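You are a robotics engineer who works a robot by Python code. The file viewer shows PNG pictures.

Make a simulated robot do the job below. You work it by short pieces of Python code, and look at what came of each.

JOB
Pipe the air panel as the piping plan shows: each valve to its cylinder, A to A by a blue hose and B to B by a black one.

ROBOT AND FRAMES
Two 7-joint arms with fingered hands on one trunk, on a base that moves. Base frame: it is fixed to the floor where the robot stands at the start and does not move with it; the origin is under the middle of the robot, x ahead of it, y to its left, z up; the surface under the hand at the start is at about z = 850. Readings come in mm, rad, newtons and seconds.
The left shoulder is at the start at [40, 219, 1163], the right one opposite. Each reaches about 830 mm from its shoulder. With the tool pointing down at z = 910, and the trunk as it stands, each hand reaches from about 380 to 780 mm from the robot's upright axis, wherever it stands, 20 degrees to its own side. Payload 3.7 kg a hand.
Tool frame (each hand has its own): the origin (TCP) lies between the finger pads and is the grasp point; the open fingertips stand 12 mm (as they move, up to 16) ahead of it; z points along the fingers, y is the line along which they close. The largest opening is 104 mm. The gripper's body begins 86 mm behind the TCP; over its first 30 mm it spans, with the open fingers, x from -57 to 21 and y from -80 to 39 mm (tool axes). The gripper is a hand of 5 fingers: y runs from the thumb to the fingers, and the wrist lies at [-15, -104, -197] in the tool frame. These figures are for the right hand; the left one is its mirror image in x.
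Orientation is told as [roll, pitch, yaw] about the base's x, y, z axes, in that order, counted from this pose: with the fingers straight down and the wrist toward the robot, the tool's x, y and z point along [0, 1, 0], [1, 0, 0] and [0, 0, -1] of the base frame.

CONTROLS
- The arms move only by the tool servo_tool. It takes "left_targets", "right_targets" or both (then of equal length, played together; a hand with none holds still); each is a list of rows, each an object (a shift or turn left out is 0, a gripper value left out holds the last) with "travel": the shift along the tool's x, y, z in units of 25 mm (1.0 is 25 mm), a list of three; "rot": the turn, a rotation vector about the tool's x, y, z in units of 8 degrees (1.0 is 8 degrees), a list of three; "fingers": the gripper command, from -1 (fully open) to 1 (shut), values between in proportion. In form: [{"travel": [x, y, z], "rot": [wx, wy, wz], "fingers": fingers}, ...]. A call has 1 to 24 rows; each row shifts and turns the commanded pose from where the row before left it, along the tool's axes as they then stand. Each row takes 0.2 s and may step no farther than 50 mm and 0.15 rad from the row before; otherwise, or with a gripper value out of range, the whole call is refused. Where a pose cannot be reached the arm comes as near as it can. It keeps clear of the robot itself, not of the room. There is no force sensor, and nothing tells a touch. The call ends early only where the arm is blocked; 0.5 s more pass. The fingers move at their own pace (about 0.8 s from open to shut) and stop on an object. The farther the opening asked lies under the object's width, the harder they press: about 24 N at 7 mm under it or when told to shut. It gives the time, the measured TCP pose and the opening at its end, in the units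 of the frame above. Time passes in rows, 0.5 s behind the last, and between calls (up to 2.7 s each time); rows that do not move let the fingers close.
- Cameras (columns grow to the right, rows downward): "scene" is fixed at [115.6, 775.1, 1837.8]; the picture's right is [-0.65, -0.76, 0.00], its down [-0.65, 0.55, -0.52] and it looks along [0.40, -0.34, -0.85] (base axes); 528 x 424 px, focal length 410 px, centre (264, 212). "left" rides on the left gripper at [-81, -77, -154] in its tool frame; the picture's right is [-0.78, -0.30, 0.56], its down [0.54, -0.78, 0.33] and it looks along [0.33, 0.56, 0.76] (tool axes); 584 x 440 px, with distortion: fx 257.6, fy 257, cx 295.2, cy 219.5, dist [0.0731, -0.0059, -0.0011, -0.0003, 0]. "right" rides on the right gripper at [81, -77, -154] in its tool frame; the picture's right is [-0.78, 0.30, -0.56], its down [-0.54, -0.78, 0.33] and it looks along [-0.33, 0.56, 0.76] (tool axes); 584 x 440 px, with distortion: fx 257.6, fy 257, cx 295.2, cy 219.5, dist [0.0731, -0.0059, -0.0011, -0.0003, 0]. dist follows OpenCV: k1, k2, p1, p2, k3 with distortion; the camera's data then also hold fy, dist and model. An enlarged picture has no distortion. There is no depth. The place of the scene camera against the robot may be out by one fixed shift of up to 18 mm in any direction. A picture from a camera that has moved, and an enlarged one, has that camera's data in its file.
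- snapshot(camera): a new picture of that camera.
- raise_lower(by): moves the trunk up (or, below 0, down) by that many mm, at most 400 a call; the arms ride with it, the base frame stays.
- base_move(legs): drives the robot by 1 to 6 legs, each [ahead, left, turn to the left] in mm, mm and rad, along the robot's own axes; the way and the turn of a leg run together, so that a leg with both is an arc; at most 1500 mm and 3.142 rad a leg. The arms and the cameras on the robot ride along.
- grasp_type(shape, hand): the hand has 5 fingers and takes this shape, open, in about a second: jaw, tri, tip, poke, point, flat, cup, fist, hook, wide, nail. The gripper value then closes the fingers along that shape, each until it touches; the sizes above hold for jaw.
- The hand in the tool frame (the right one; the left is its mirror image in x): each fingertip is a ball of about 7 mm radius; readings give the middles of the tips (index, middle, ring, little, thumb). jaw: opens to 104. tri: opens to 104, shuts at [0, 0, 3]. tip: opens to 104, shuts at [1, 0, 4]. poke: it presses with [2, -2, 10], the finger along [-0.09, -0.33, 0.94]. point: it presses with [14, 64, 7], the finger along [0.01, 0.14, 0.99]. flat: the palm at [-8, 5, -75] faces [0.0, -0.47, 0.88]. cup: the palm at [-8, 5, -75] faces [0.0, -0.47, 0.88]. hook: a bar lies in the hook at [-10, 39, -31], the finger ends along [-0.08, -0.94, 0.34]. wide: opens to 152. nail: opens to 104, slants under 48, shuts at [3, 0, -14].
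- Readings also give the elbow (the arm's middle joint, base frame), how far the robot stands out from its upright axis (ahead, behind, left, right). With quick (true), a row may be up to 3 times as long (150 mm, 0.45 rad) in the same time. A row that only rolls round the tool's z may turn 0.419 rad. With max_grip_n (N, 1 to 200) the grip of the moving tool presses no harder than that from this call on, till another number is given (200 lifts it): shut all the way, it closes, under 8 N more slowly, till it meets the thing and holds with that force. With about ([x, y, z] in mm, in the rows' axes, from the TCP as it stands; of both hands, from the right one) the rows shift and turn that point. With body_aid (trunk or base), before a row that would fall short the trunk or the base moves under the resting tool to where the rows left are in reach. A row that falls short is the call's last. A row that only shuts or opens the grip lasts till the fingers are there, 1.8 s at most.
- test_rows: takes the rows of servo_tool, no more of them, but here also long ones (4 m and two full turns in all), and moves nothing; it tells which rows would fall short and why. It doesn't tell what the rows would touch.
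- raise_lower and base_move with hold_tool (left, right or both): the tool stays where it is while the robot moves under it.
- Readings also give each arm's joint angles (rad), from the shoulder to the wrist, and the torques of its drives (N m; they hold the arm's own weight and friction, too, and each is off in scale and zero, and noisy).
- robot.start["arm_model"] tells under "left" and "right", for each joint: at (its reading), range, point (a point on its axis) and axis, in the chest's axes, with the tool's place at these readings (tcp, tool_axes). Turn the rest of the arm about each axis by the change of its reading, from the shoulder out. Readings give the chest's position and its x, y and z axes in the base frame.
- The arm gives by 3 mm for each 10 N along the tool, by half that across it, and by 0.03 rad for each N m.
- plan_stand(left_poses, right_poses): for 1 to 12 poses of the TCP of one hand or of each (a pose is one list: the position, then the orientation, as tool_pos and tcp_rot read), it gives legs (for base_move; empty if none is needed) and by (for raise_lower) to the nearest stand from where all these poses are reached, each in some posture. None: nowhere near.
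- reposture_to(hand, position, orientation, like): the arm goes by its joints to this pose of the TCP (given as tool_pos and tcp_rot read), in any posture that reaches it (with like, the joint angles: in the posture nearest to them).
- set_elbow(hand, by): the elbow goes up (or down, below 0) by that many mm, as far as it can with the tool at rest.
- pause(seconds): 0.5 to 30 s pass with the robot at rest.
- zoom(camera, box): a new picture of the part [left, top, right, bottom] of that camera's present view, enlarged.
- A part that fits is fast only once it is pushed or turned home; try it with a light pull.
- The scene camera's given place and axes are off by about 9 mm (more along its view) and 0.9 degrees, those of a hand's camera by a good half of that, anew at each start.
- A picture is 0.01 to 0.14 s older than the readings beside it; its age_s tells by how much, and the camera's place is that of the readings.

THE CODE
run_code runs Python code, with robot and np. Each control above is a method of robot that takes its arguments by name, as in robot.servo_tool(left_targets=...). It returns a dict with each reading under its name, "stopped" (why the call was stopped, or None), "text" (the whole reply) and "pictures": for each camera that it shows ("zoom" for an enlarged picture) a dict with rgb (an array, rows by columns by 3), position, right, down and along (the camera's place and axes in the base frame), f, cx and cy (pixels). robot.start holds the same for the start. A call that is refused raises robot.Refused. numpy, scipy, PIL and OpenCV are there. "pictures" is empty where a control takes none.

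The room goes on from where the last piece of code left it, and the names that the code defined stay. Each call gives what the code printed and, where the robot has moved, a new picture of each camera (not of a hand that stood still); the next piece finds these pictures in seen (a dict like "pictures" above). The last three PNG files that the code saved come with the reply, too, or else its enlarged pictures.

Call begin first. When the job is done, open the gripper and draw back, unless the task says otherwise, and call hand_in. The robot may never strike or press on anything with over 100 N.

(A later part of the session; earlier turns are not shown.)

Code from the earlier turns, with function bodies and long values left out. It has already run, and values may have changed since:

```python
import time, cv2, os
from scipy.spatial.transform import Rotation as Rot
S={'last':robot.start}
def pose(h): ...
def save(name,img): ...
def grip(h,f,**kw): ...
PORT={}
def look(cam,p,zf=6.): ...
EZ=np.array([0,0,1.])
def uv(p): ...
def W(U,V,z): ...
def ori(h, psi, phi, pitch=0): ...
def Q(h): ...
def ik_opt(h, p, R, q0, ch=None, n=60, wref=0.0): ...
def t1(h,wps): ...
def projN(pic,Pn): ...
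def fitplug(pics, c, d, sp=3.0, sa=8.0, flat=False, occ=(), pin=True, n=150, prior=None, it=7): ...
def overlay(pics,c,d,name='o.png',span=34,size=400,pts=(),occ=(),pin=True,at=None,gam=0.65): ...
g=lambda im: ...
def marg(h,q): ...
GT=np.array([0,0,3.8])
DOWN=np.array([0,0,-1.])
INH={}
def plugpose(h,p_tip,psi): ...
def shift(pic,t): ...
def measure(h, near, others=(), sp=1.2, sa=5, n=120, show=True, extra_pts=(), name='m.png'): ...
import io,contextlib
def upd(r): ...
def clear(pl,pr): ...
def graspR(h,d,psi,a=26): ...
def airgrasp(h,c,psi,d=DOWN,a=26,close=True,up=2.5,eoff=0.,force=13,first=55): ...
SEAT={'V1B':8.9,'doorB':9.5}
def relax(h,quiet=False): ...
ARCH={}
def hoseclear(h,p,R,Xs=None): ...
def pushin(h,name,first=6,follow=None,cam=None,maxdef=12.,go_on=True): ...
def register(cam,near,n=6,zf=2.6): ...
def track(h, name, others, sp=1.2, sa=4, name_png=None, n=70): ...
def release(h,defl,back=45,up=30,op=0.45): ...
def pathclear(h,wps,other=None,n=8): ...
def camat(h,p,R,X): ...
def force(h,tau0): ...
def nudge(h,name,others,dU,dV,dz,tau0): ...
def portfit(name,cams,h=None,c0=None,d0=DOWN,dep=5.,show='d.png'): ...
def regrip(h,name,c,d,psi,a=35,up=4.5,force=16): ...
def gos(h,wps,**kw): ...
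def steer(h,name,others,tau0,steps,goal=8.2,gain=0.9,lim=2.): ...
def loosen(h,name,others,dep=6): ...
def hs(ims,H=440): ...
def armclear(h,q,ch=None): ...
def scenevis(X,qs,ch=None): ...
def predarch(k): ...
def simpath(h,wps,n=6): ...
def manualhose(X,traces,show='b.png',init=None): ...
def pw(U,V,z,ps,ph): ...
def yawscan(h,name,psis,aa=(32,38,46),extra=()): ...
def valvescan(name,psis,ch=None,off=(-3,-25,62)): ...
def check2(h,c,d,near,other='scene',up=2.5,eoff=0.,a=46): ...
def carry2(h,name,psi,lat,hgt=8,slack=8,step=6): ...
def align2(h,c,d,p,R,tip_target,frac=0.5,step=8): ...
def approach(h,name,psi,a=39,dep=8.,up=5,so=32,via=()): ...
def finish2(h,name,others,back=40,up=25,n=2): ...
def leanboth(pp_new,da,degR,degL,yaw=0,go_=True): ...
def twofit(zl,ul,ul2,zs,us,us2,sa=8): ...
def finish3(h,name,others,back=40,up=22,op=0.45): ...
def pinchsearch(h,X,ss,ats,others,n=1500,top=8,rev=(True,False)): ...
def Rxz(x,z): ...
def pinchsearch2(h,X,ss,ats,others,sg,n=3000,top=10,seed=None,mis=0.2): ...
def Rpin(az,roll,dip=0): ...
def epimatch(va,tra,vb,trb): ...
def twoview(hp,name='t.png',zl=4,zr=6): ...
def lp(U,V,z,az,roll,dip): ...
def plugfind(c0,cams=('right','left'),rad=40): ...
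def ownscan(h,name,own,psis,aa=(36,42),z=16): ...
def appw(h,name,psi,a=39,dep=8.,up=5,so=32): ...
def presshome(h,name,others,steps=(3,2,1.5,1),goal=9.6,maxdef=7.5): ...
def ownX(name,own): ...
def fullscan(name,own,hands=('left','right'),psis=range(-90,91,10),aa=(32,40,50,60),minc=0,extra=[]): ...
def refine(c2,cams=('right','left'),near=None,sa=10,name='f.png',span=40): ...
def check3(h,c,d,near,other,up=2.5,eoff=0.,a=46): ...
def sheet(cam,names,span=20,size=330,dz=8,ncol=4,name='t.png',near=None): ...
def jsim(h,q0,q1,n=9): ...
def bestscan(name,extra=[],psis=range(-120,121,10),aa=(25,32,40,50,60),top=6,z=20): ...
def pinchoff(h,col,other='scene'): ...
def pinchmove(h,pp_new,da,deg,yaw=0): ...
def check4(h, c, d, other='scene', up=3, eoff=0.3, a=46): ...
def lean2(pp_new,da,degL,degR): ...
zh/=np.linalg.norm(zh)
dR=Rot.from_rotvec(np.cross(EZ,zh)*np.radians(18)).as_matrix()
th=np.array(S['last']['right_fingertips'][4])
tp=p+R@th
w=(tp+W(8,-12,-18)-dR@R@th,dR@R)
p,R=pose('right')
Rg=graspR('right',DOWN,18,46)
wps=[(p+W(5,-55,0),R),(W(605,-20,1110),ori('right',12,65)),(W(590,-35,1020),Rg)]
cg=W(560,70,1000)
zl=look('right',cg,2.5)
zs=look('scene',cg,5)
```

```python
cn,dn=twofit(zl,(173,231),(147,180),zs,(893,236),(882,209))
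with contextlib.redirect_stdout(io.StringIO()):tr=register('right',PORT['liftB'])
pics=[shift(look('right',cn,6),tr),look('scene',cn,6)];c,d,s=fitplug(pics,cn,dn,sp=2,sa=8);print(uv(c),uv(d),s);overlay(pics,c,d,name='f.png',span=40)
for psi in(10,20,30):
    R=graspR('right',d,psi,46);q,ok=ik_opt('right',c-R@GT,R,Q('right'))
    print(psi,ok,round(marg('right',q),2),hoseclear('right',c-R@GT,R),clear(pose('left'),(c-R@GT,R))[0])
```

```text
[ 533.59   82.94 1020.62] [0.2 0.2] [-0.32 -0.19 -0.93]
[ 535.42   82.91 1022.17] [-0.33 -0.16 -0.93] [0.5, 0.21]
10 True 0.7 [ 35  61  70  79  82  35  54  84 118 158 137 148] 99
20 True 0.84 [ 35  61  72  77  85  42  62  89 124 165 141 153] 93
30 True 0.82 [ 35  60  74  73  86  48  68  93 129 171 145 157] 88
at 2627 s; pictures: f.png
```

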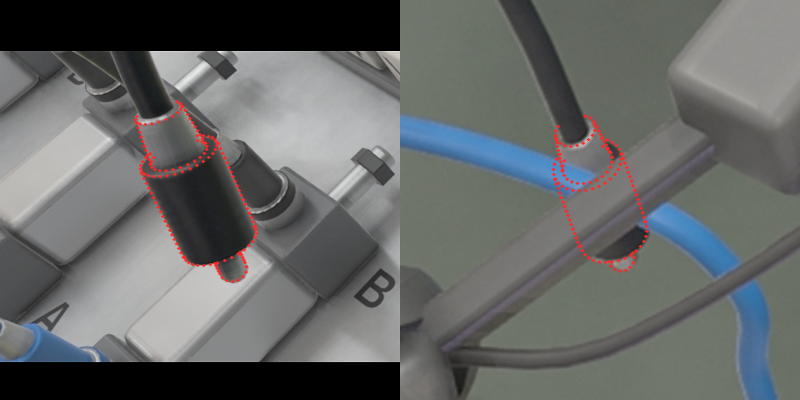

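```python
h='right';name='liftB';c0,d0=c.copy(),d.copy()
_=airgrasp(h,c,20,d,a=46,eoff=-0.3,up=3,force=10,first=45,close=False)
c,d,off=check2(h,c0,d0,PORT[name],up=3,eoff=-0.3);print(uv(c),uv(d))
```

```text
right at [ 532.3  166.8 1026.8] err [-3.32 -1.34 -0.41] [0.04 0.15 0.42] w 33.7
[ 535.04   85.26 1019.93] [-0.33 -0.2  -0.92] [0.55]
[ 534.14   83.47 1022.66] [-0.33 -0.19 -0.93] [0.56]
off e,y,d [0.5 0.4 1.4] [0.55]
off e,y,d [-0.2 -0.7 -1. ] [0.54, 0.2] reg [ 0.3 -1.  -1.1]
[ 535.42   82.92 1022.89] [-0.33 -0.19 -0.92]
at 2630 s; pictures: scene, right, o.png, c.png
```

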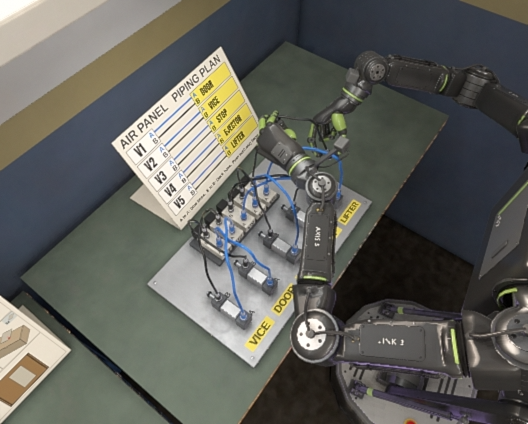

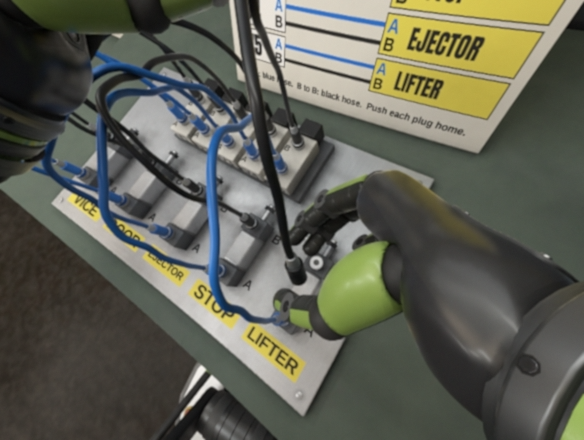

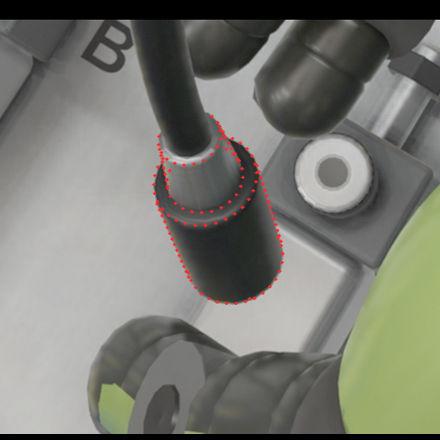

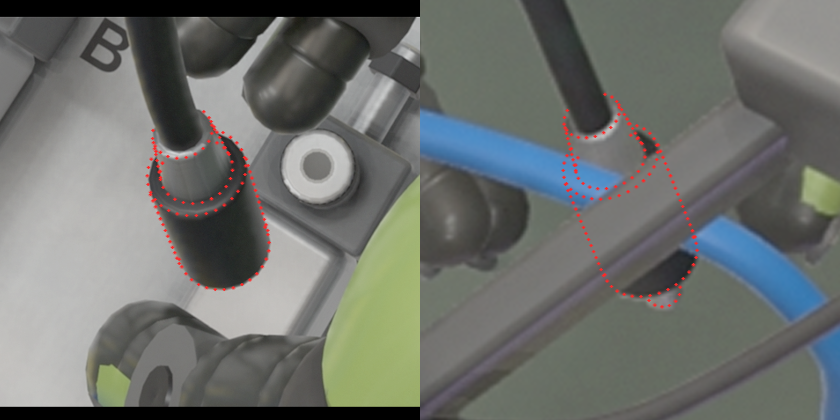

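```python
grip(h,1.0,max_grip_n=7.5);upd(robot.pause(seconds=1.5));grip(h,1.0,max_grip_n=10);print(S['last']['right_fingertips'],S['last']['right_grip_width'])
c,d,p,R=measure(h,PORT[name],['scene'],sp=2,sa=7,name='m.png');print('a',np.degrees(np.arcsin(abs(INH[h][1][0]))))
R=pose('left')[1];print(uv(R[:,0]).round(2),uv(R[:,1]).round(2),uv(R[:,2]).round(2))
```

```text
[[7.9, 7.6, 4.2], [-9.1, 8.0, 3.9], [-25.5, -5.8, -66.2], [-37.5, -6.6, -71.2], [-0.2, -14.0, 2.5]] 6.4
 reg right [ 0.4  -1.15 -1.05] ['pstopB', 'pliftA', 'pstopA', 'llift1', 'llift0', 'v5B'] res 0.6
right in hand [-1.89 -2.02  5.23] [-0.65 -0.04  0.76] [0.47, 0.25] w 6.4 | tip-port [-28.01 -17.   100.81] tilt [-22.5  -4.9]
a 40.85434192162365
[ 0.26  0.57 -0.78] [0.73 0.41 0.54] [ 0.63 -0.71 -0.31]
at 2634 s; pictures: scene, right, m.png
```

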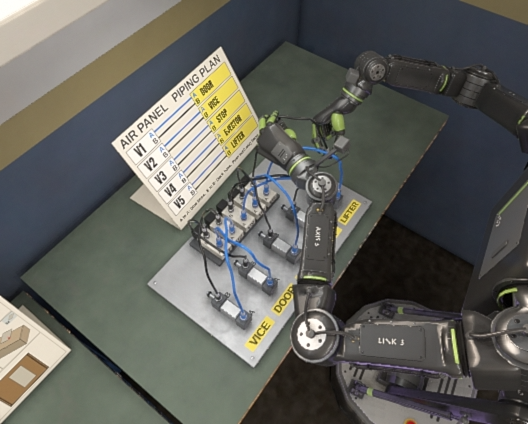

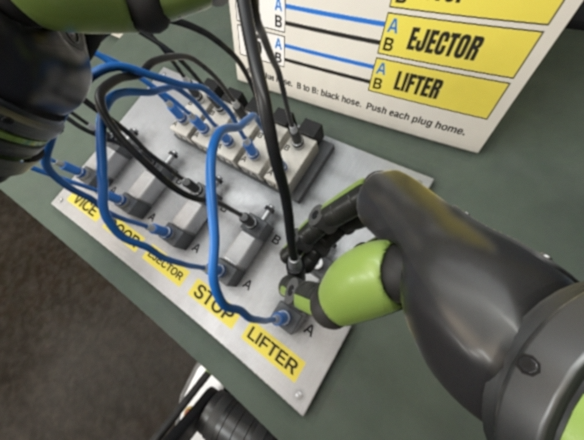

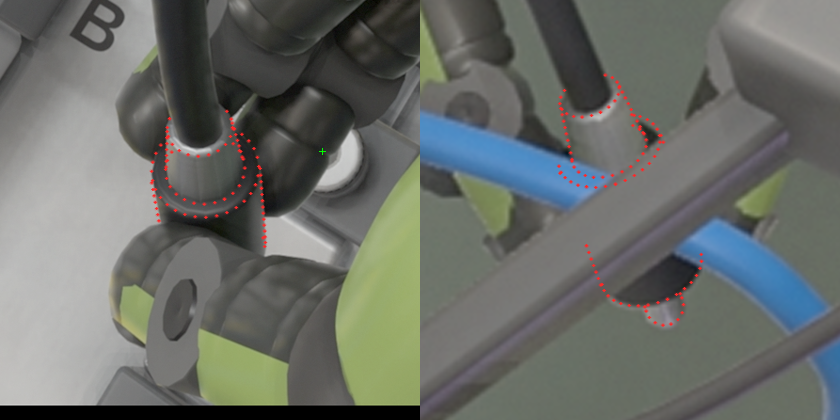

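```python
grip('left',0.15,max_grip_n=8);upd(robot.pause(seconds=0.5));ims=[g(look('left',pose('left')[0],2.5)['rgb'])]
p,R=pose('left');w=(p-R[:,2]*22-R[:,1]*3,R);print(t1('left',[w]),pathclear('left',[w]));gos('left',[w],step=6);upd(robot.pause(seconds=0.5))
ims.append(g(look('left',pose('left')[0],2.5)['rgb']));ims.append(g(look('scene',W(640,150,1130),5)['rgb']));save('t.png',hs(ims));print(S['last']['right_grip_width'])
```

```text
every row is in reach [(91, 10)]
left at [ 582.5  316.4 1144.5] err [-0.62 -1.45  0.78] [0.07 0.07 0.  ] w 44.9
4.8
at 2638 s; pictures: scene, left, t.png
```

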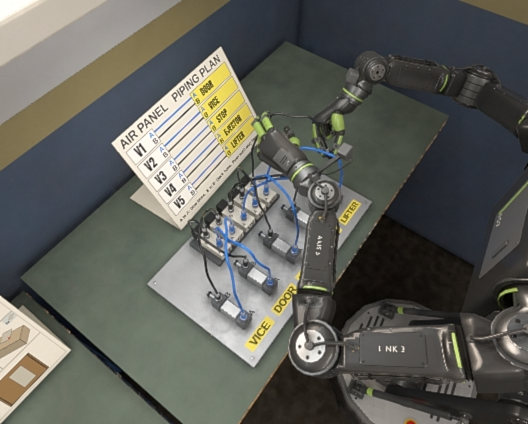

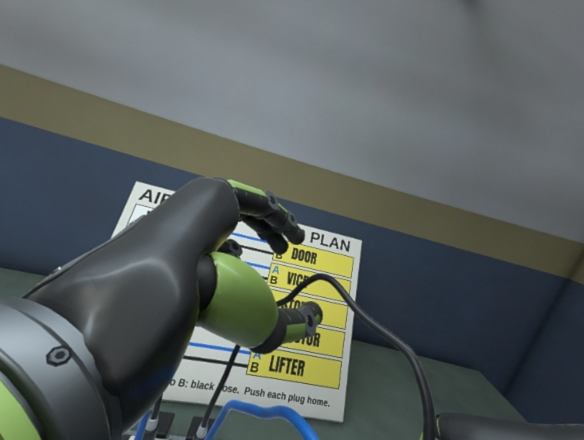

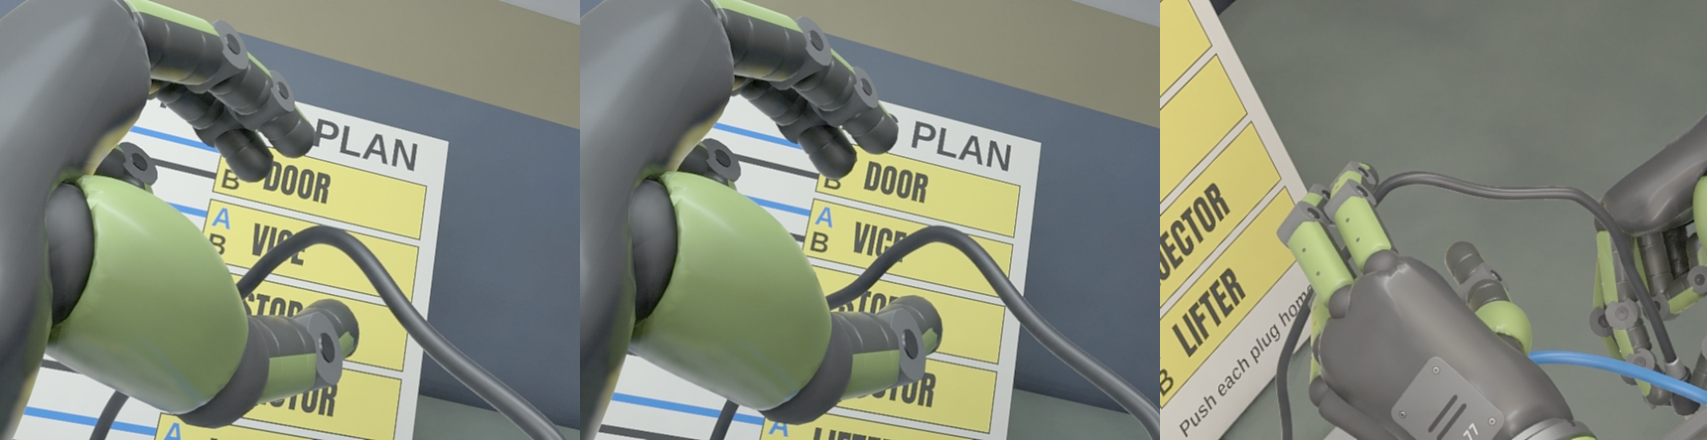

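```python
p,R=pose('left');wps=[(p-R[:,2]*45+[0,0,25],R),(W(600,330,1240),ori('left',20,65)),(W(600,480,1250),ori('left',5,50))]
print(t1('left',wps),pathclear('left',wps),simpath('left',wps))
gos('left',wps,step=22,rstep=0.09);print(scenevis(PORT['liftB'],{'left':Q('left')}),Q('left').round(2),armclear('left',Q('left')))
c,d,p,R=measure(h,PORT[name],['scene'],sp=2,sa=7,name='m.png');print('a',np.degrees(np.arcsin(abs(INH[h][1][0]))))
```

```text
every row is in reach [(106, 20), (145, 61), (260, 119)] [(0.59, 54, 188, [277, 565, 1122]), (0.57, 111, 228, [212, 647, 1259]), (0.77, 181, 356, [207, 650, 1264])]
left at [ 473.7  605.1 1251.4] err [-0.99  0.66 -1.4 ] [ 0.18 -0.12  0.33] w 44.9
117 [ 1.7   0.92 -1.29  1.21  2.06 -1.08  0.5 ] ([324, 267], [210, 649, 1258])
 reg right [ 1.2  -0.13 -1.31] ['pstopB', 'pstopA', 'llift1', 'llift0', 'v5A', 'v5B'] res 0.8
right in hand [-1.85 -1.81  5.73] [-0.65 -0.05  0.76] [0.48, 0.32] w 4.8 | tip-port [-28.32 -15.22 100.66] tilt [-22.9  -4.7]
a 40.35310062006084
at 2642 s; pictures: scene, left, m.png
```

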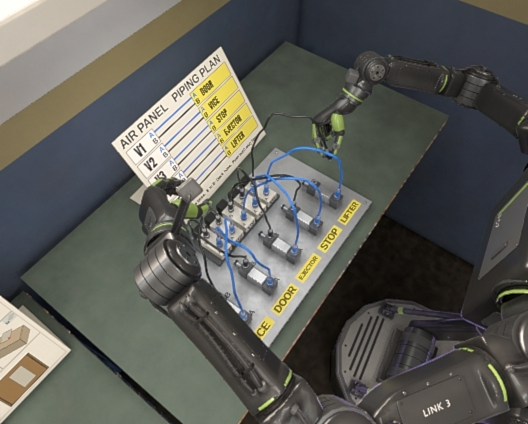

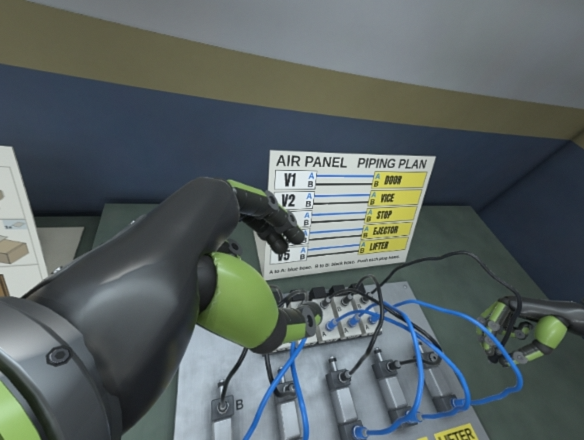

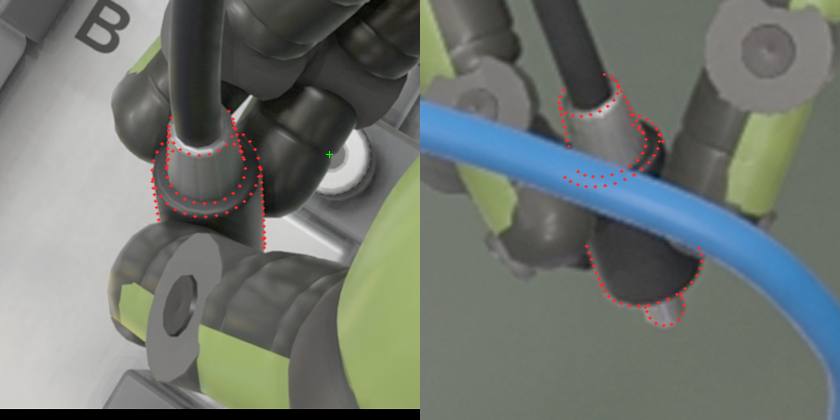

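```python
wr=[plugpose(h,PORT[name]+W(-8*(z_>50),-6*(z_>50),z_),20) for z_ in(70,35,10)];print(t1(h,wr),pathclear(h,wr),simpath(h,wr))
for w,st in zip(wr,(12,10,8)):
    gos(h,[w],step=st,rstep=0.06,quiet=True);print(uv(pose(h)[0]).round(),S['last']['right_grip_width'])
    if S['last']['right_grip_width']<2.5:break
c,d,p,R=measure(h,PORT[name],['scene'],sp=2,sa=7)
```

```text
every row is in reach [(407, 34), (427, 37), (435, 41)] [(0.66, 146, 471, [279, -278, 1088]), (0.67, 129, 472, [280, -267, 1073]), (0.74, 125, 478, [276, -264, 1064])]
[548.  88. 999.] 4.8
[557.  95. 966.] 4.9
[555.  96. 940.] 4.9
 reg right [ 0.19 -1.53 -0.64] ['pstopB', 'pliftA', 'v5A', 'lstop1', 'v5B', 'lstop0'] res 0.5
right in hand [-1.74 -1.67  5.73] [-0.61 -0.06  0.79] [0.46, 0.32] w 4.9 | tip-port [-1.72  1.15  8.97] tilt [-1.4  2.8]
at 2647 s; pictures: scene, right, m.png
```

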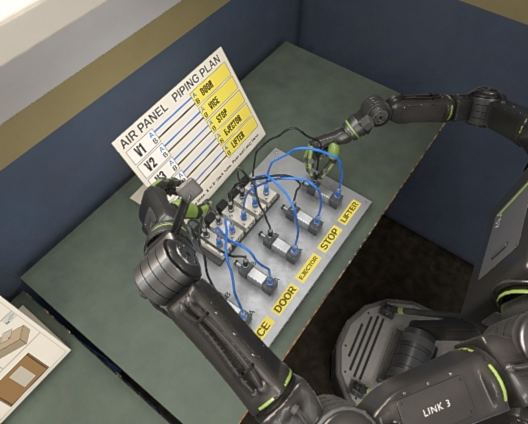

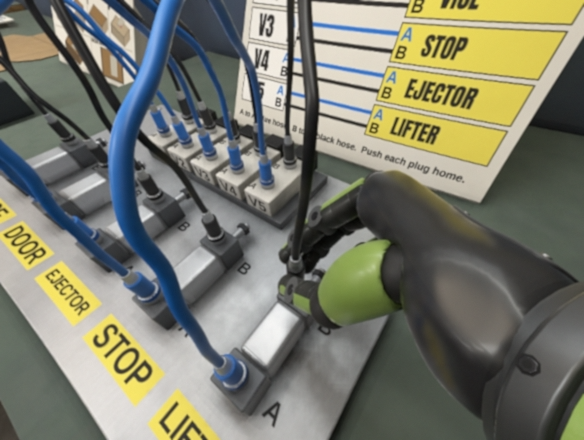

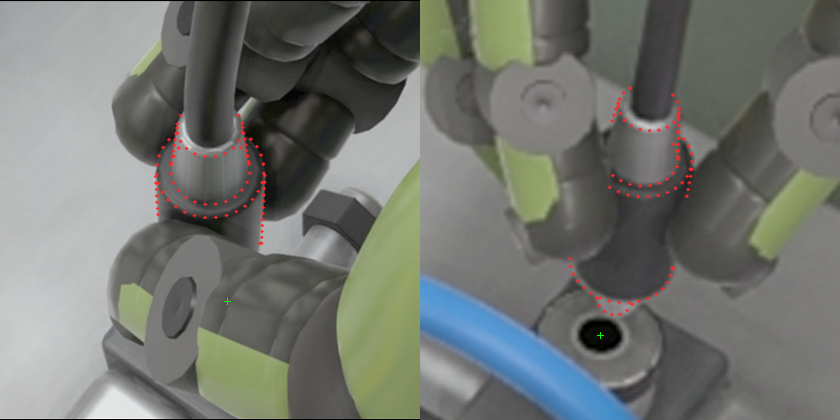

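```python
align2(h,c,d,p,R,PORT[name]+[0,0,3.5],frac=0.7)
c,d,p,R=measure(h,PORT[name],['scene'],name='c.png')
S['tau0']=np.array(S['last'][h+'_joint torques'][:4])
t,cmd=pushin(h,name,first=5,go_on=False)
c,d,p,R,s=track(h,name,['scene'],name_png='m.png');dep=-(c+20.5*d-PORT[name])[2];print('depth',dep,np.degrees(uv(d)[:2]),S['defl'],force(h,S['tau0']))
if dep>1.0:dep=steer(h,name,['scene'],S['tau0'],(2.5,2.5,2,1.5),goal=4.3)
```

```text
reg right [ 0.07 -0.53 -0.46] ['pstopB', 'pliftA', 'v5A', 'lstop1', 'v5B', 'lstop0'] res 0.9
right in hand [-1.83 -1.97  5.61] [-0.61 -0.07  0.79] [0.44, 0.35] w 4.9 | tip-port [ 0.31 -0.1   3.43] tilt [-1.1  0.6]
 centred [-0.02 -0.34  1.7 ] 2
cmd -3.3 [ 0.18 -0.56 -2.06] [12.08, 3.15, 4.49, 1.17] 5.7
first step: not clearly in
depth 1.3903659961727044 [0.49 1.6 ] 1.236989017128849 [-1.  0. -3.]
[0. 0.] 2.5 defl -0.5 depth 2.9 tilt [-0.5  1.4] a 37 mid 14.8 [0.39, 0.32] 5.8 F [-1.  0. -5.]
[-0.  0.] 2.5 defl 1.1 depth 3.8 tilt [-4.2  1.6] a 35 mid 12.8 [0.42, 0.32] 6.3 F [ 1.  1. -7.]
[-1.3  0.5] 2 defl 1.4 depth 4.3 tilt [-2.8  1.3] a 36 mid 12.1 [0.4, 0.32] 6.3 F [-4. -1. -6.]
[-0.9  0.4] 1.5 defl 2.7 depth 3.9 tilt [-2.2  1.7] a 36 mid 12.0 [0.39, 0.33] 6.0 F [ -0.   2. -10.]
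at 2653 s; pictures: scene, right, c.png, m.png
```

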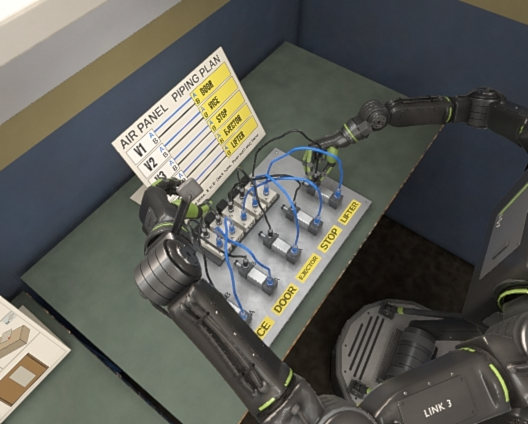

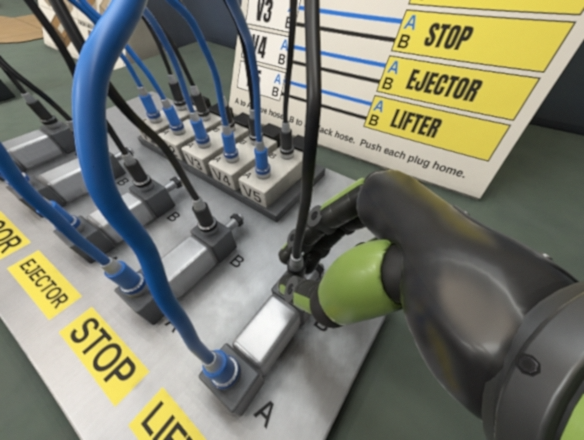

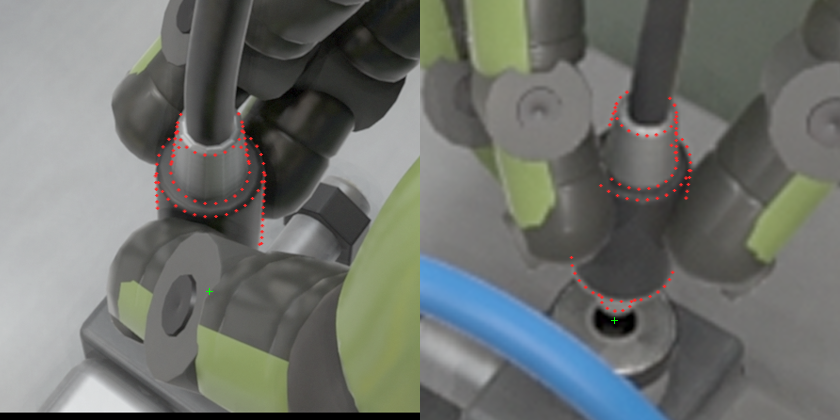

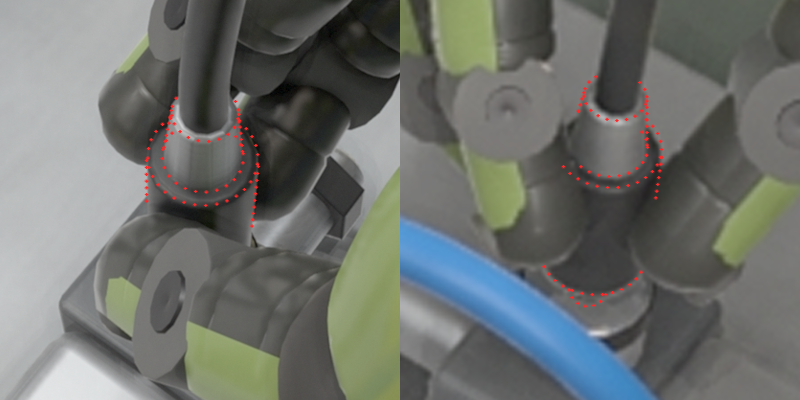

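```python
S['defl']=4.5
dep=steer(h,name,['scene'],S['tau0'],(1.5,),goal=4.6)
c,d=loosen(h,name,['scene'],dep=4.5)
if abs(d[2])>np.cos(np.radians(7)):
    regrip(h,name,c,d,20,a=39,up=5,force=17)
    dep=steer(h,name,['scene'],S['tau0'],(3.5,3.5,3,2.5,2.5,2,2),gain=0.6,lim=1.3,goal=9.0)
```

```text
[-0.6  0.4] 1.5 defl 6.4 depth 4.3 tilt [-0.7  2.4] a 36 mid 11.2 [0.37, 0.3] 6.1 F [-6. -2. -8.]
liftB depth 3.7 tilt [3.  1.7] [0.39, 0.4]
off [ 0.1 -0.2  0.6]
index [ 4.5  7.8 26.7] r 9.0
middle [11.4 -5.  14.6] r 12.5
ring [ 17.5 -61.   58.5] r 63.4
little [ 20.1 -72.9  55.2] r 75.6
thumb [-10.6  -6.2  21.7] r 12.3
[0.1 0.8] 3.5 defl 4.0 depth 3.7 tilt [-1.3  3.8] a 35 mid 14.4 [0.38, 0.31] 7.0 F [ 3.  4. -6.]
[-0.3  0.8] 3.5 defl 8.0 depth 3.2 tilt [-1.4  3.1] a 35 mid 16.4 [0.39, 0.29] 7.0 F [  3.   4. -10.]
[-0.3  0.7] 3 defl 9.0 depth 4.9 tilt [-4.2 -0.2] a 37 mid 13.9 [0.39, 0.29] 7.2 F [ -3.   2. -11.]
[-0.9 -0. ] 2.5 defl 7.6 depth 8.1 tilt [-2.8  1. ] a 37 mid 10.9 [0.38, 0.3] 7.2 F [-3.  2. -9.]
[-0.6  0.2] 2.5 defl 10.6 depth 9.1 tilt [-2.6  0.7] a 37 mid 9.9 [0.38, 0.31] 7.7 F [ -5.   0. -11.]
at 2663 s; pictures: scene, d.png, m.png
```

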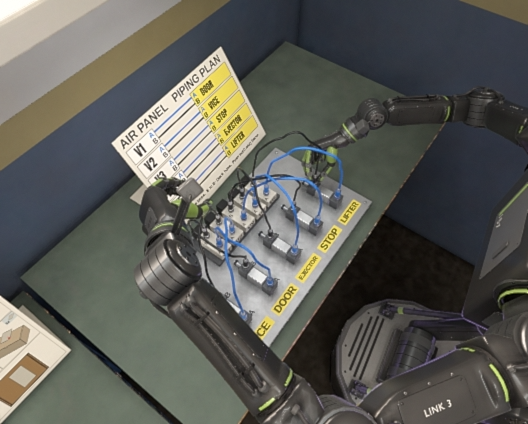

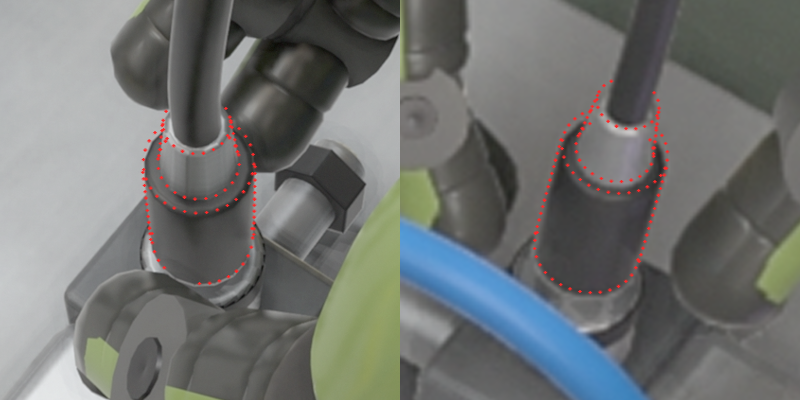

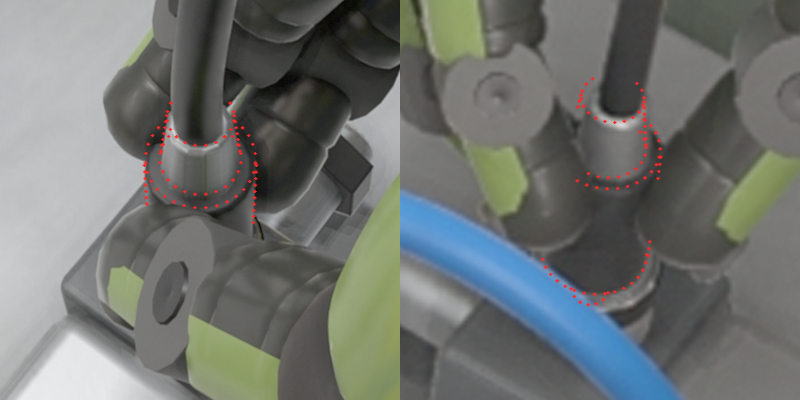

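```python
nudge(h,name,['scene'],-0.6,0.2,1.5,S['tau0']);nudge(h,name,['scene'],-0.4,0.1,1.5,S['tau0']);nudge(h,name,['scene'],2,-1.2,-7,S['tau0'])
release(h,S['defl']-1,45,25,op=0.5);c,d=portfit(name,['right','scene'],'right',dep=9)
wps=[pw(585,10,965,14,60),pw(600,-5,950,14,80)];print(pathclear('right',wps),t1('right',wps),simpath('right',wps))
gos('right',wps,step=15,rstep=0.08)
sheet('right',['liftB','liftA','stopB','stopA','ejB','ejA','V5B','V5A'])
```

```text
(-0.6, 0.2, 1.5) defl 11.7 depth 9.3 tilt [-2.  -0.8] a 39 c [-2.   0.5  6. ] [0.36, 0.31] 7.8 F [ -2.   4. -16.]
(-0.4, 0.1, 1.5) defl 10.5 depth 8.9 tilt [-1.6 -0.6] a 39 c [-1.6  0.3  5.4] [0.36, 0.31] 8.2 F [ -3.   3. -17.]
(2, -1.2, -7) defl 5.4 depth 8.9 tilt [-1.3 -0.4] a 39 c [-1.9  0.6  6. ] [0.37, 0.33] 7.7 F [-0. -0. -7.]
liftB depth 9.0 tilt [-0.1  0.3] [0.48, 0.45]
[(469, 80), (517, 117)] every row is in reach [(0.87, 178, 530, [248, -280, 1060]), (0.58, 242, 611, [257, -236, 1019])]
right at [584.  139.1 948. ] err [-0.47 -2.56  1.48] [-0.34 -0.18 -0.01] w 25.0
at 2672 s; pictures: scene, right, m.png, d.png, t.png
```

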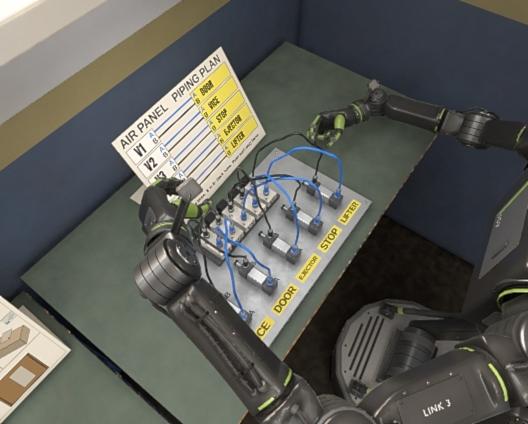

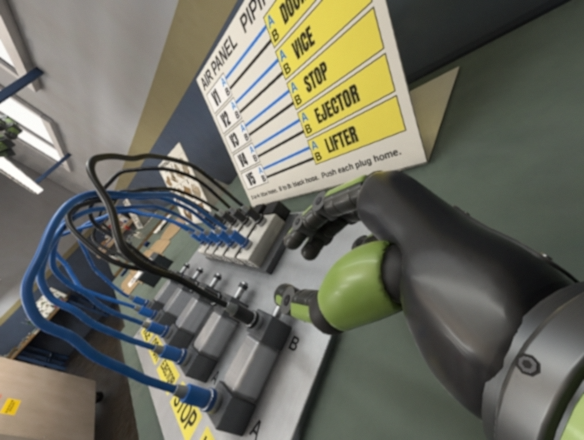

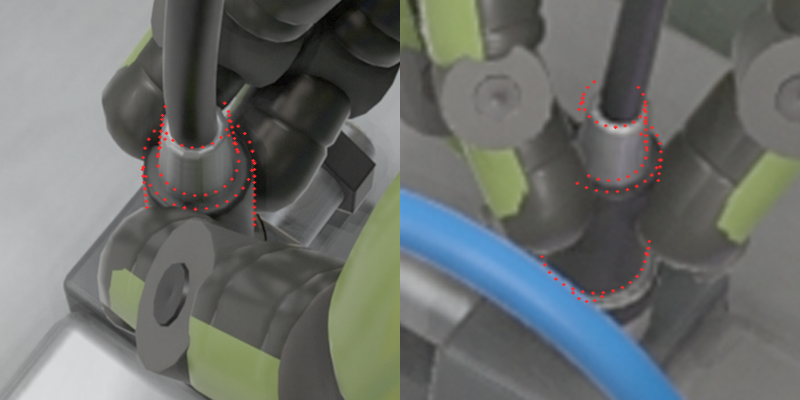

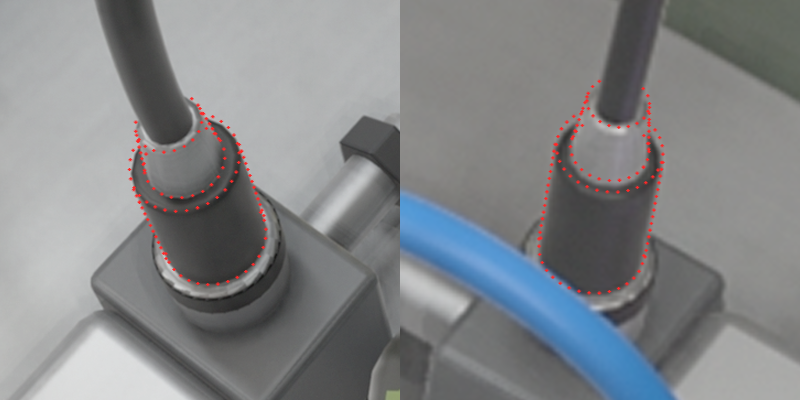

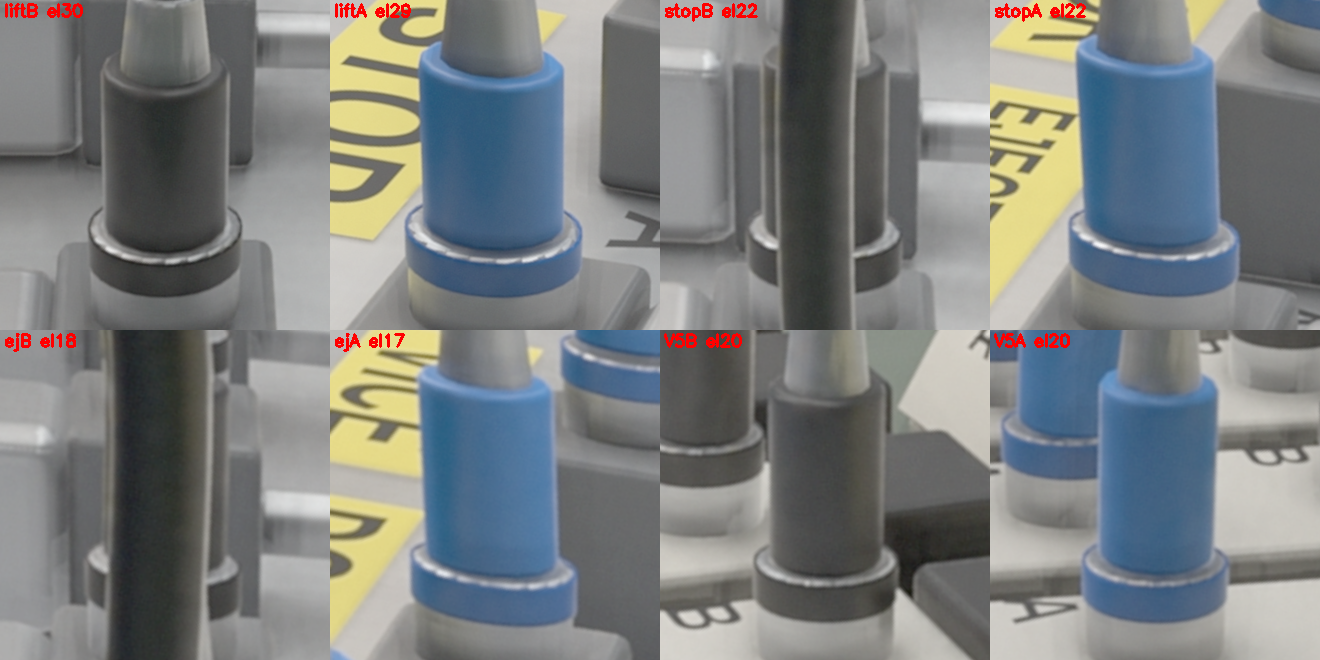

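```python
SEAT['liftB']=9.6
w=pw(600,-25,1080,12,62);print(pathclear('right',[w]));gos('right',[w],step=20)
X=predarch('5B')
with contextlib.redirect_stdout(io.StringIO()):tr=register('right',PORT['liftB']);tl=register('left',PORT['V3A'])
vs=[shift(look('right',W(620,150,1010),1.6),tr),look('scene',W(620,150,1000),4.5),shift(look('left',W(620,150,1010),2.2),tl)];S['views']=vs
ims=[]
for v in vs:
    im=g(v['rgb']).copy()
    for q in projN(v,X):cv2.circle(im,(int(q[0]),int(q[1])),2,(255,0,0),-1)
    ims.append(im)
save('t.png',hs(ims))
```

```text
[(499, 136)]
right at [ 586.9  117.7 1079.3] err [ 1.48 -0.85 -0.71] [-0.02  0.18  0.11] w 25.0
at 2674 s; pictures: scene, right, t.png
```

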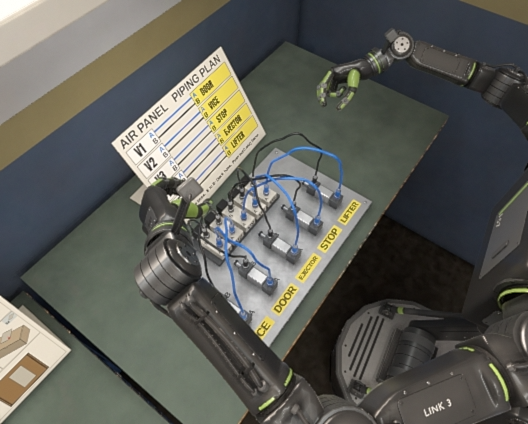

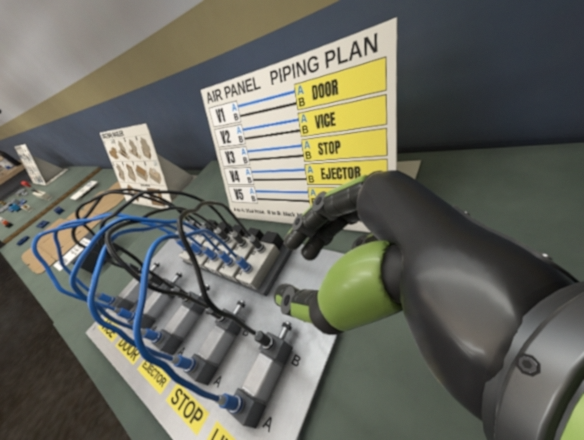

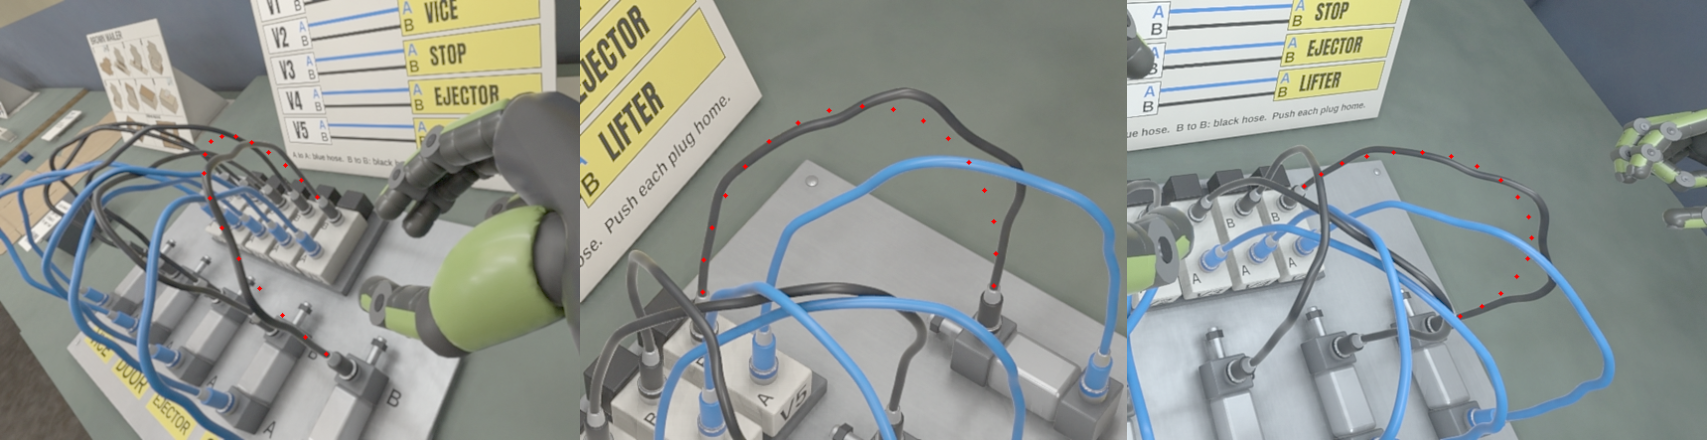

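```python
ARCH['5B']=manualhose(X,[None,[(703,292),(708,240),(718,190),(745,162),(790,132),(830,120),(870,100),(905,93),(940,110),(975,140),(1015,165),(1018,195),(1003,235),(994,286)],[(1304,186),(1335,165),(1365,152),(1400,151),(1440,157),(1475,175),(1520,185),(1545,205),(1544,240),(1548,280),(1520,298),(1490,305),(1459,316)]],init=X[1:-1])
wr=pw(560,60,1230,5,85);wl=(W(480,300,1240),ori('left',0,0))
print(t1('right',[wr]),t1('left',[wl]),clear(wl,wr),camat('right',*wr,wl[0]),pathclear('left',[wl]),simpath('left',[wl]))
```

```text
[[686, 207, 944], [685, 205, 970], [683, 203, 996], [680, 202, 1022], [672, 202, 1046], [660, 196, 1068], [646, 185, 1087], [627, 173, 1098], [613, 154, 1108], [599, 136, 1104], [588, 123, 1085], [576, 111, 1064], [565, 97, 1046], [556, 84, 1025], [554, 90, 997], [555, 94, 967], [554, 97, 936]] 423.5278816044175
every row is in reach every row is in reach (214, (np.int64(1), np.int64(0))) (array([156., 332.]), array([ 496.,  -90., 1324.]), 399) [(346, 134)] [(0.53, 266, 338, [248, 572, 1376])]
at 2674 s; pictures: scene, b.png
```

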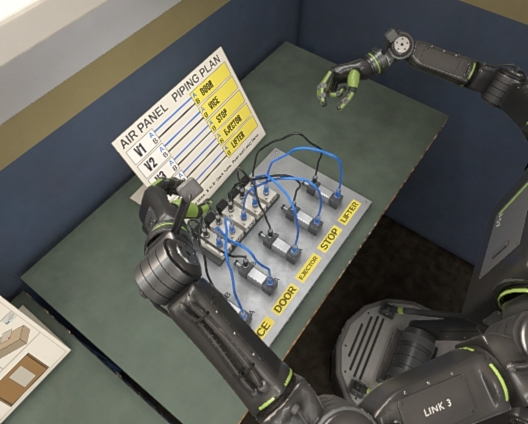

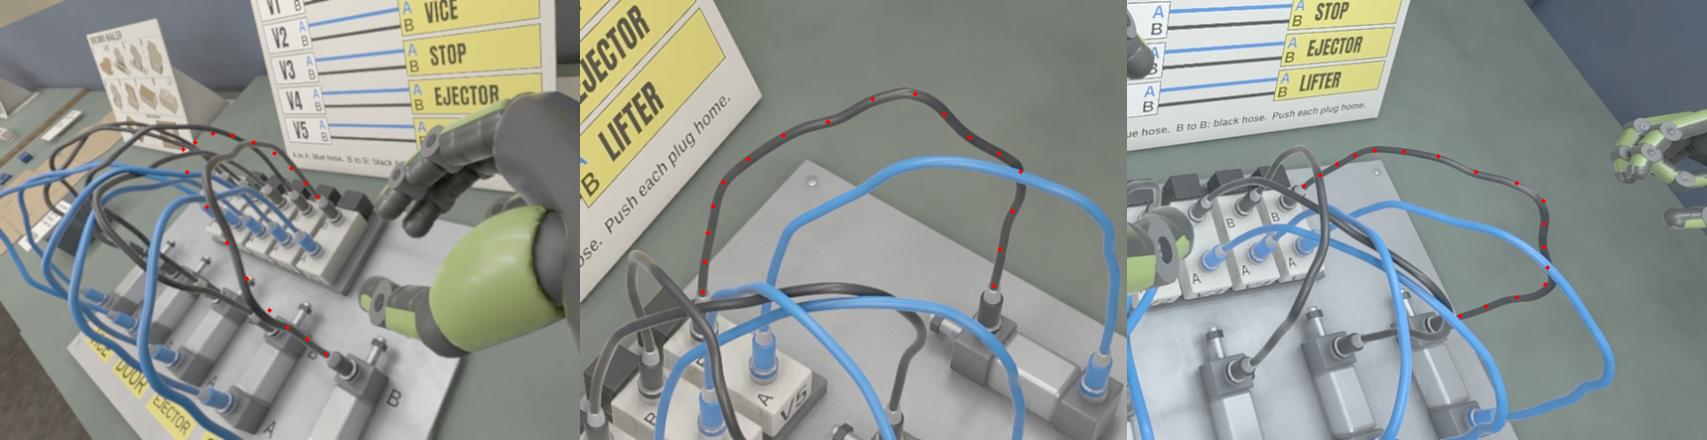

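```python
wr=pw(545,80,1230,5,85);wl=(W(490,290,1250),ori('left',0,0))
gos('right',[pw(570,-10,1200,8,70),wr],step=25);gos('left',[wl],step=25)
def gridview(plane='yz',x0=0,zf=2.2):
    p,R=pose('left');z=look('right',p+R@np.array([0,-10,-45]),zf);im=cv2.resize(g(z['rgb']),None,fx=1.5,fy=1.5,interpolation=cv2.INTER_CUBIC)
    f=(lambda a,b:p+R@np.array([x0,a,b])) if plane=='yz' else (lambda a,b:p+R@np.array([a,x0,b]))
    for a in range(-80,61,20):
        q=projN(z,np.array([f(a,20),f(a,-130)]))*1.5;cv2.line(im,tuple(q[0].astype(int)),tuple(q[1].astype(int)),(255,0,0) if a else (255,255,0),1);cv2.putText(im,str(a),tuple((q[0]+[-10,12]).astype(int)),0,0.4,(255,255,0),1)
    for b in range(20,-131,-20):
        q=projN(z,np.array([f(-80,b),f(60,b)]))*1.5;cv2.line(im,tuple(q[0].astype(int)),tuple(q[1].astype(int)),(255,0,0) if b else (255,255,0),1);cv2.putText(im,str(b),tuple((q[1]+[3,0]).astype(int)),0,0.4,(255,255,0),1)
    return im
grip('left',0.6,max_grip_n=8);upd(robot.pause(seconds=0.5));i1=gridview();print(S['last']['left_grip_width'],S['last']['left_fingertips'])
upd(robot.grasp_type(shape='tip',hand='left'));grip('left',0.6,max_grip_n=8);upd(robot.pause(seconds=0.5));i2=gridview();print(S['last']['left_grip_width'],S['last']['left_fingertips'])
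save('t.png',np.hstack([i1,i2]))
```

```text
right at [ 510.8  204.7 1230.7] err [-0.02  2.02 -0.96] [ 0.01 -0.12 -0.3 ] w 25.0
left at [ 412.3  394.1 1247.9] err [-2.66  1.37  2.1 ] [ 0.11  0.26 -0.32] w 44.9
19.5 [[-8.8, 17.8, 3.8], [7.7, 16.9, 3.9], [25.1, -7.1, -54.9], [37.3, -7.9, -62.7], [0.3, -18.5, 3.9]]
20.1 [[-0.4, 16.6, 3.0], [8.0, -2.2, -47.5], [25.1, -7.1, -54.9], [36.2, -7.7, -62.1], [-0.1, -17.7, 3.8]]
at 2684 s; pictures: scene, right, left, t.png
```

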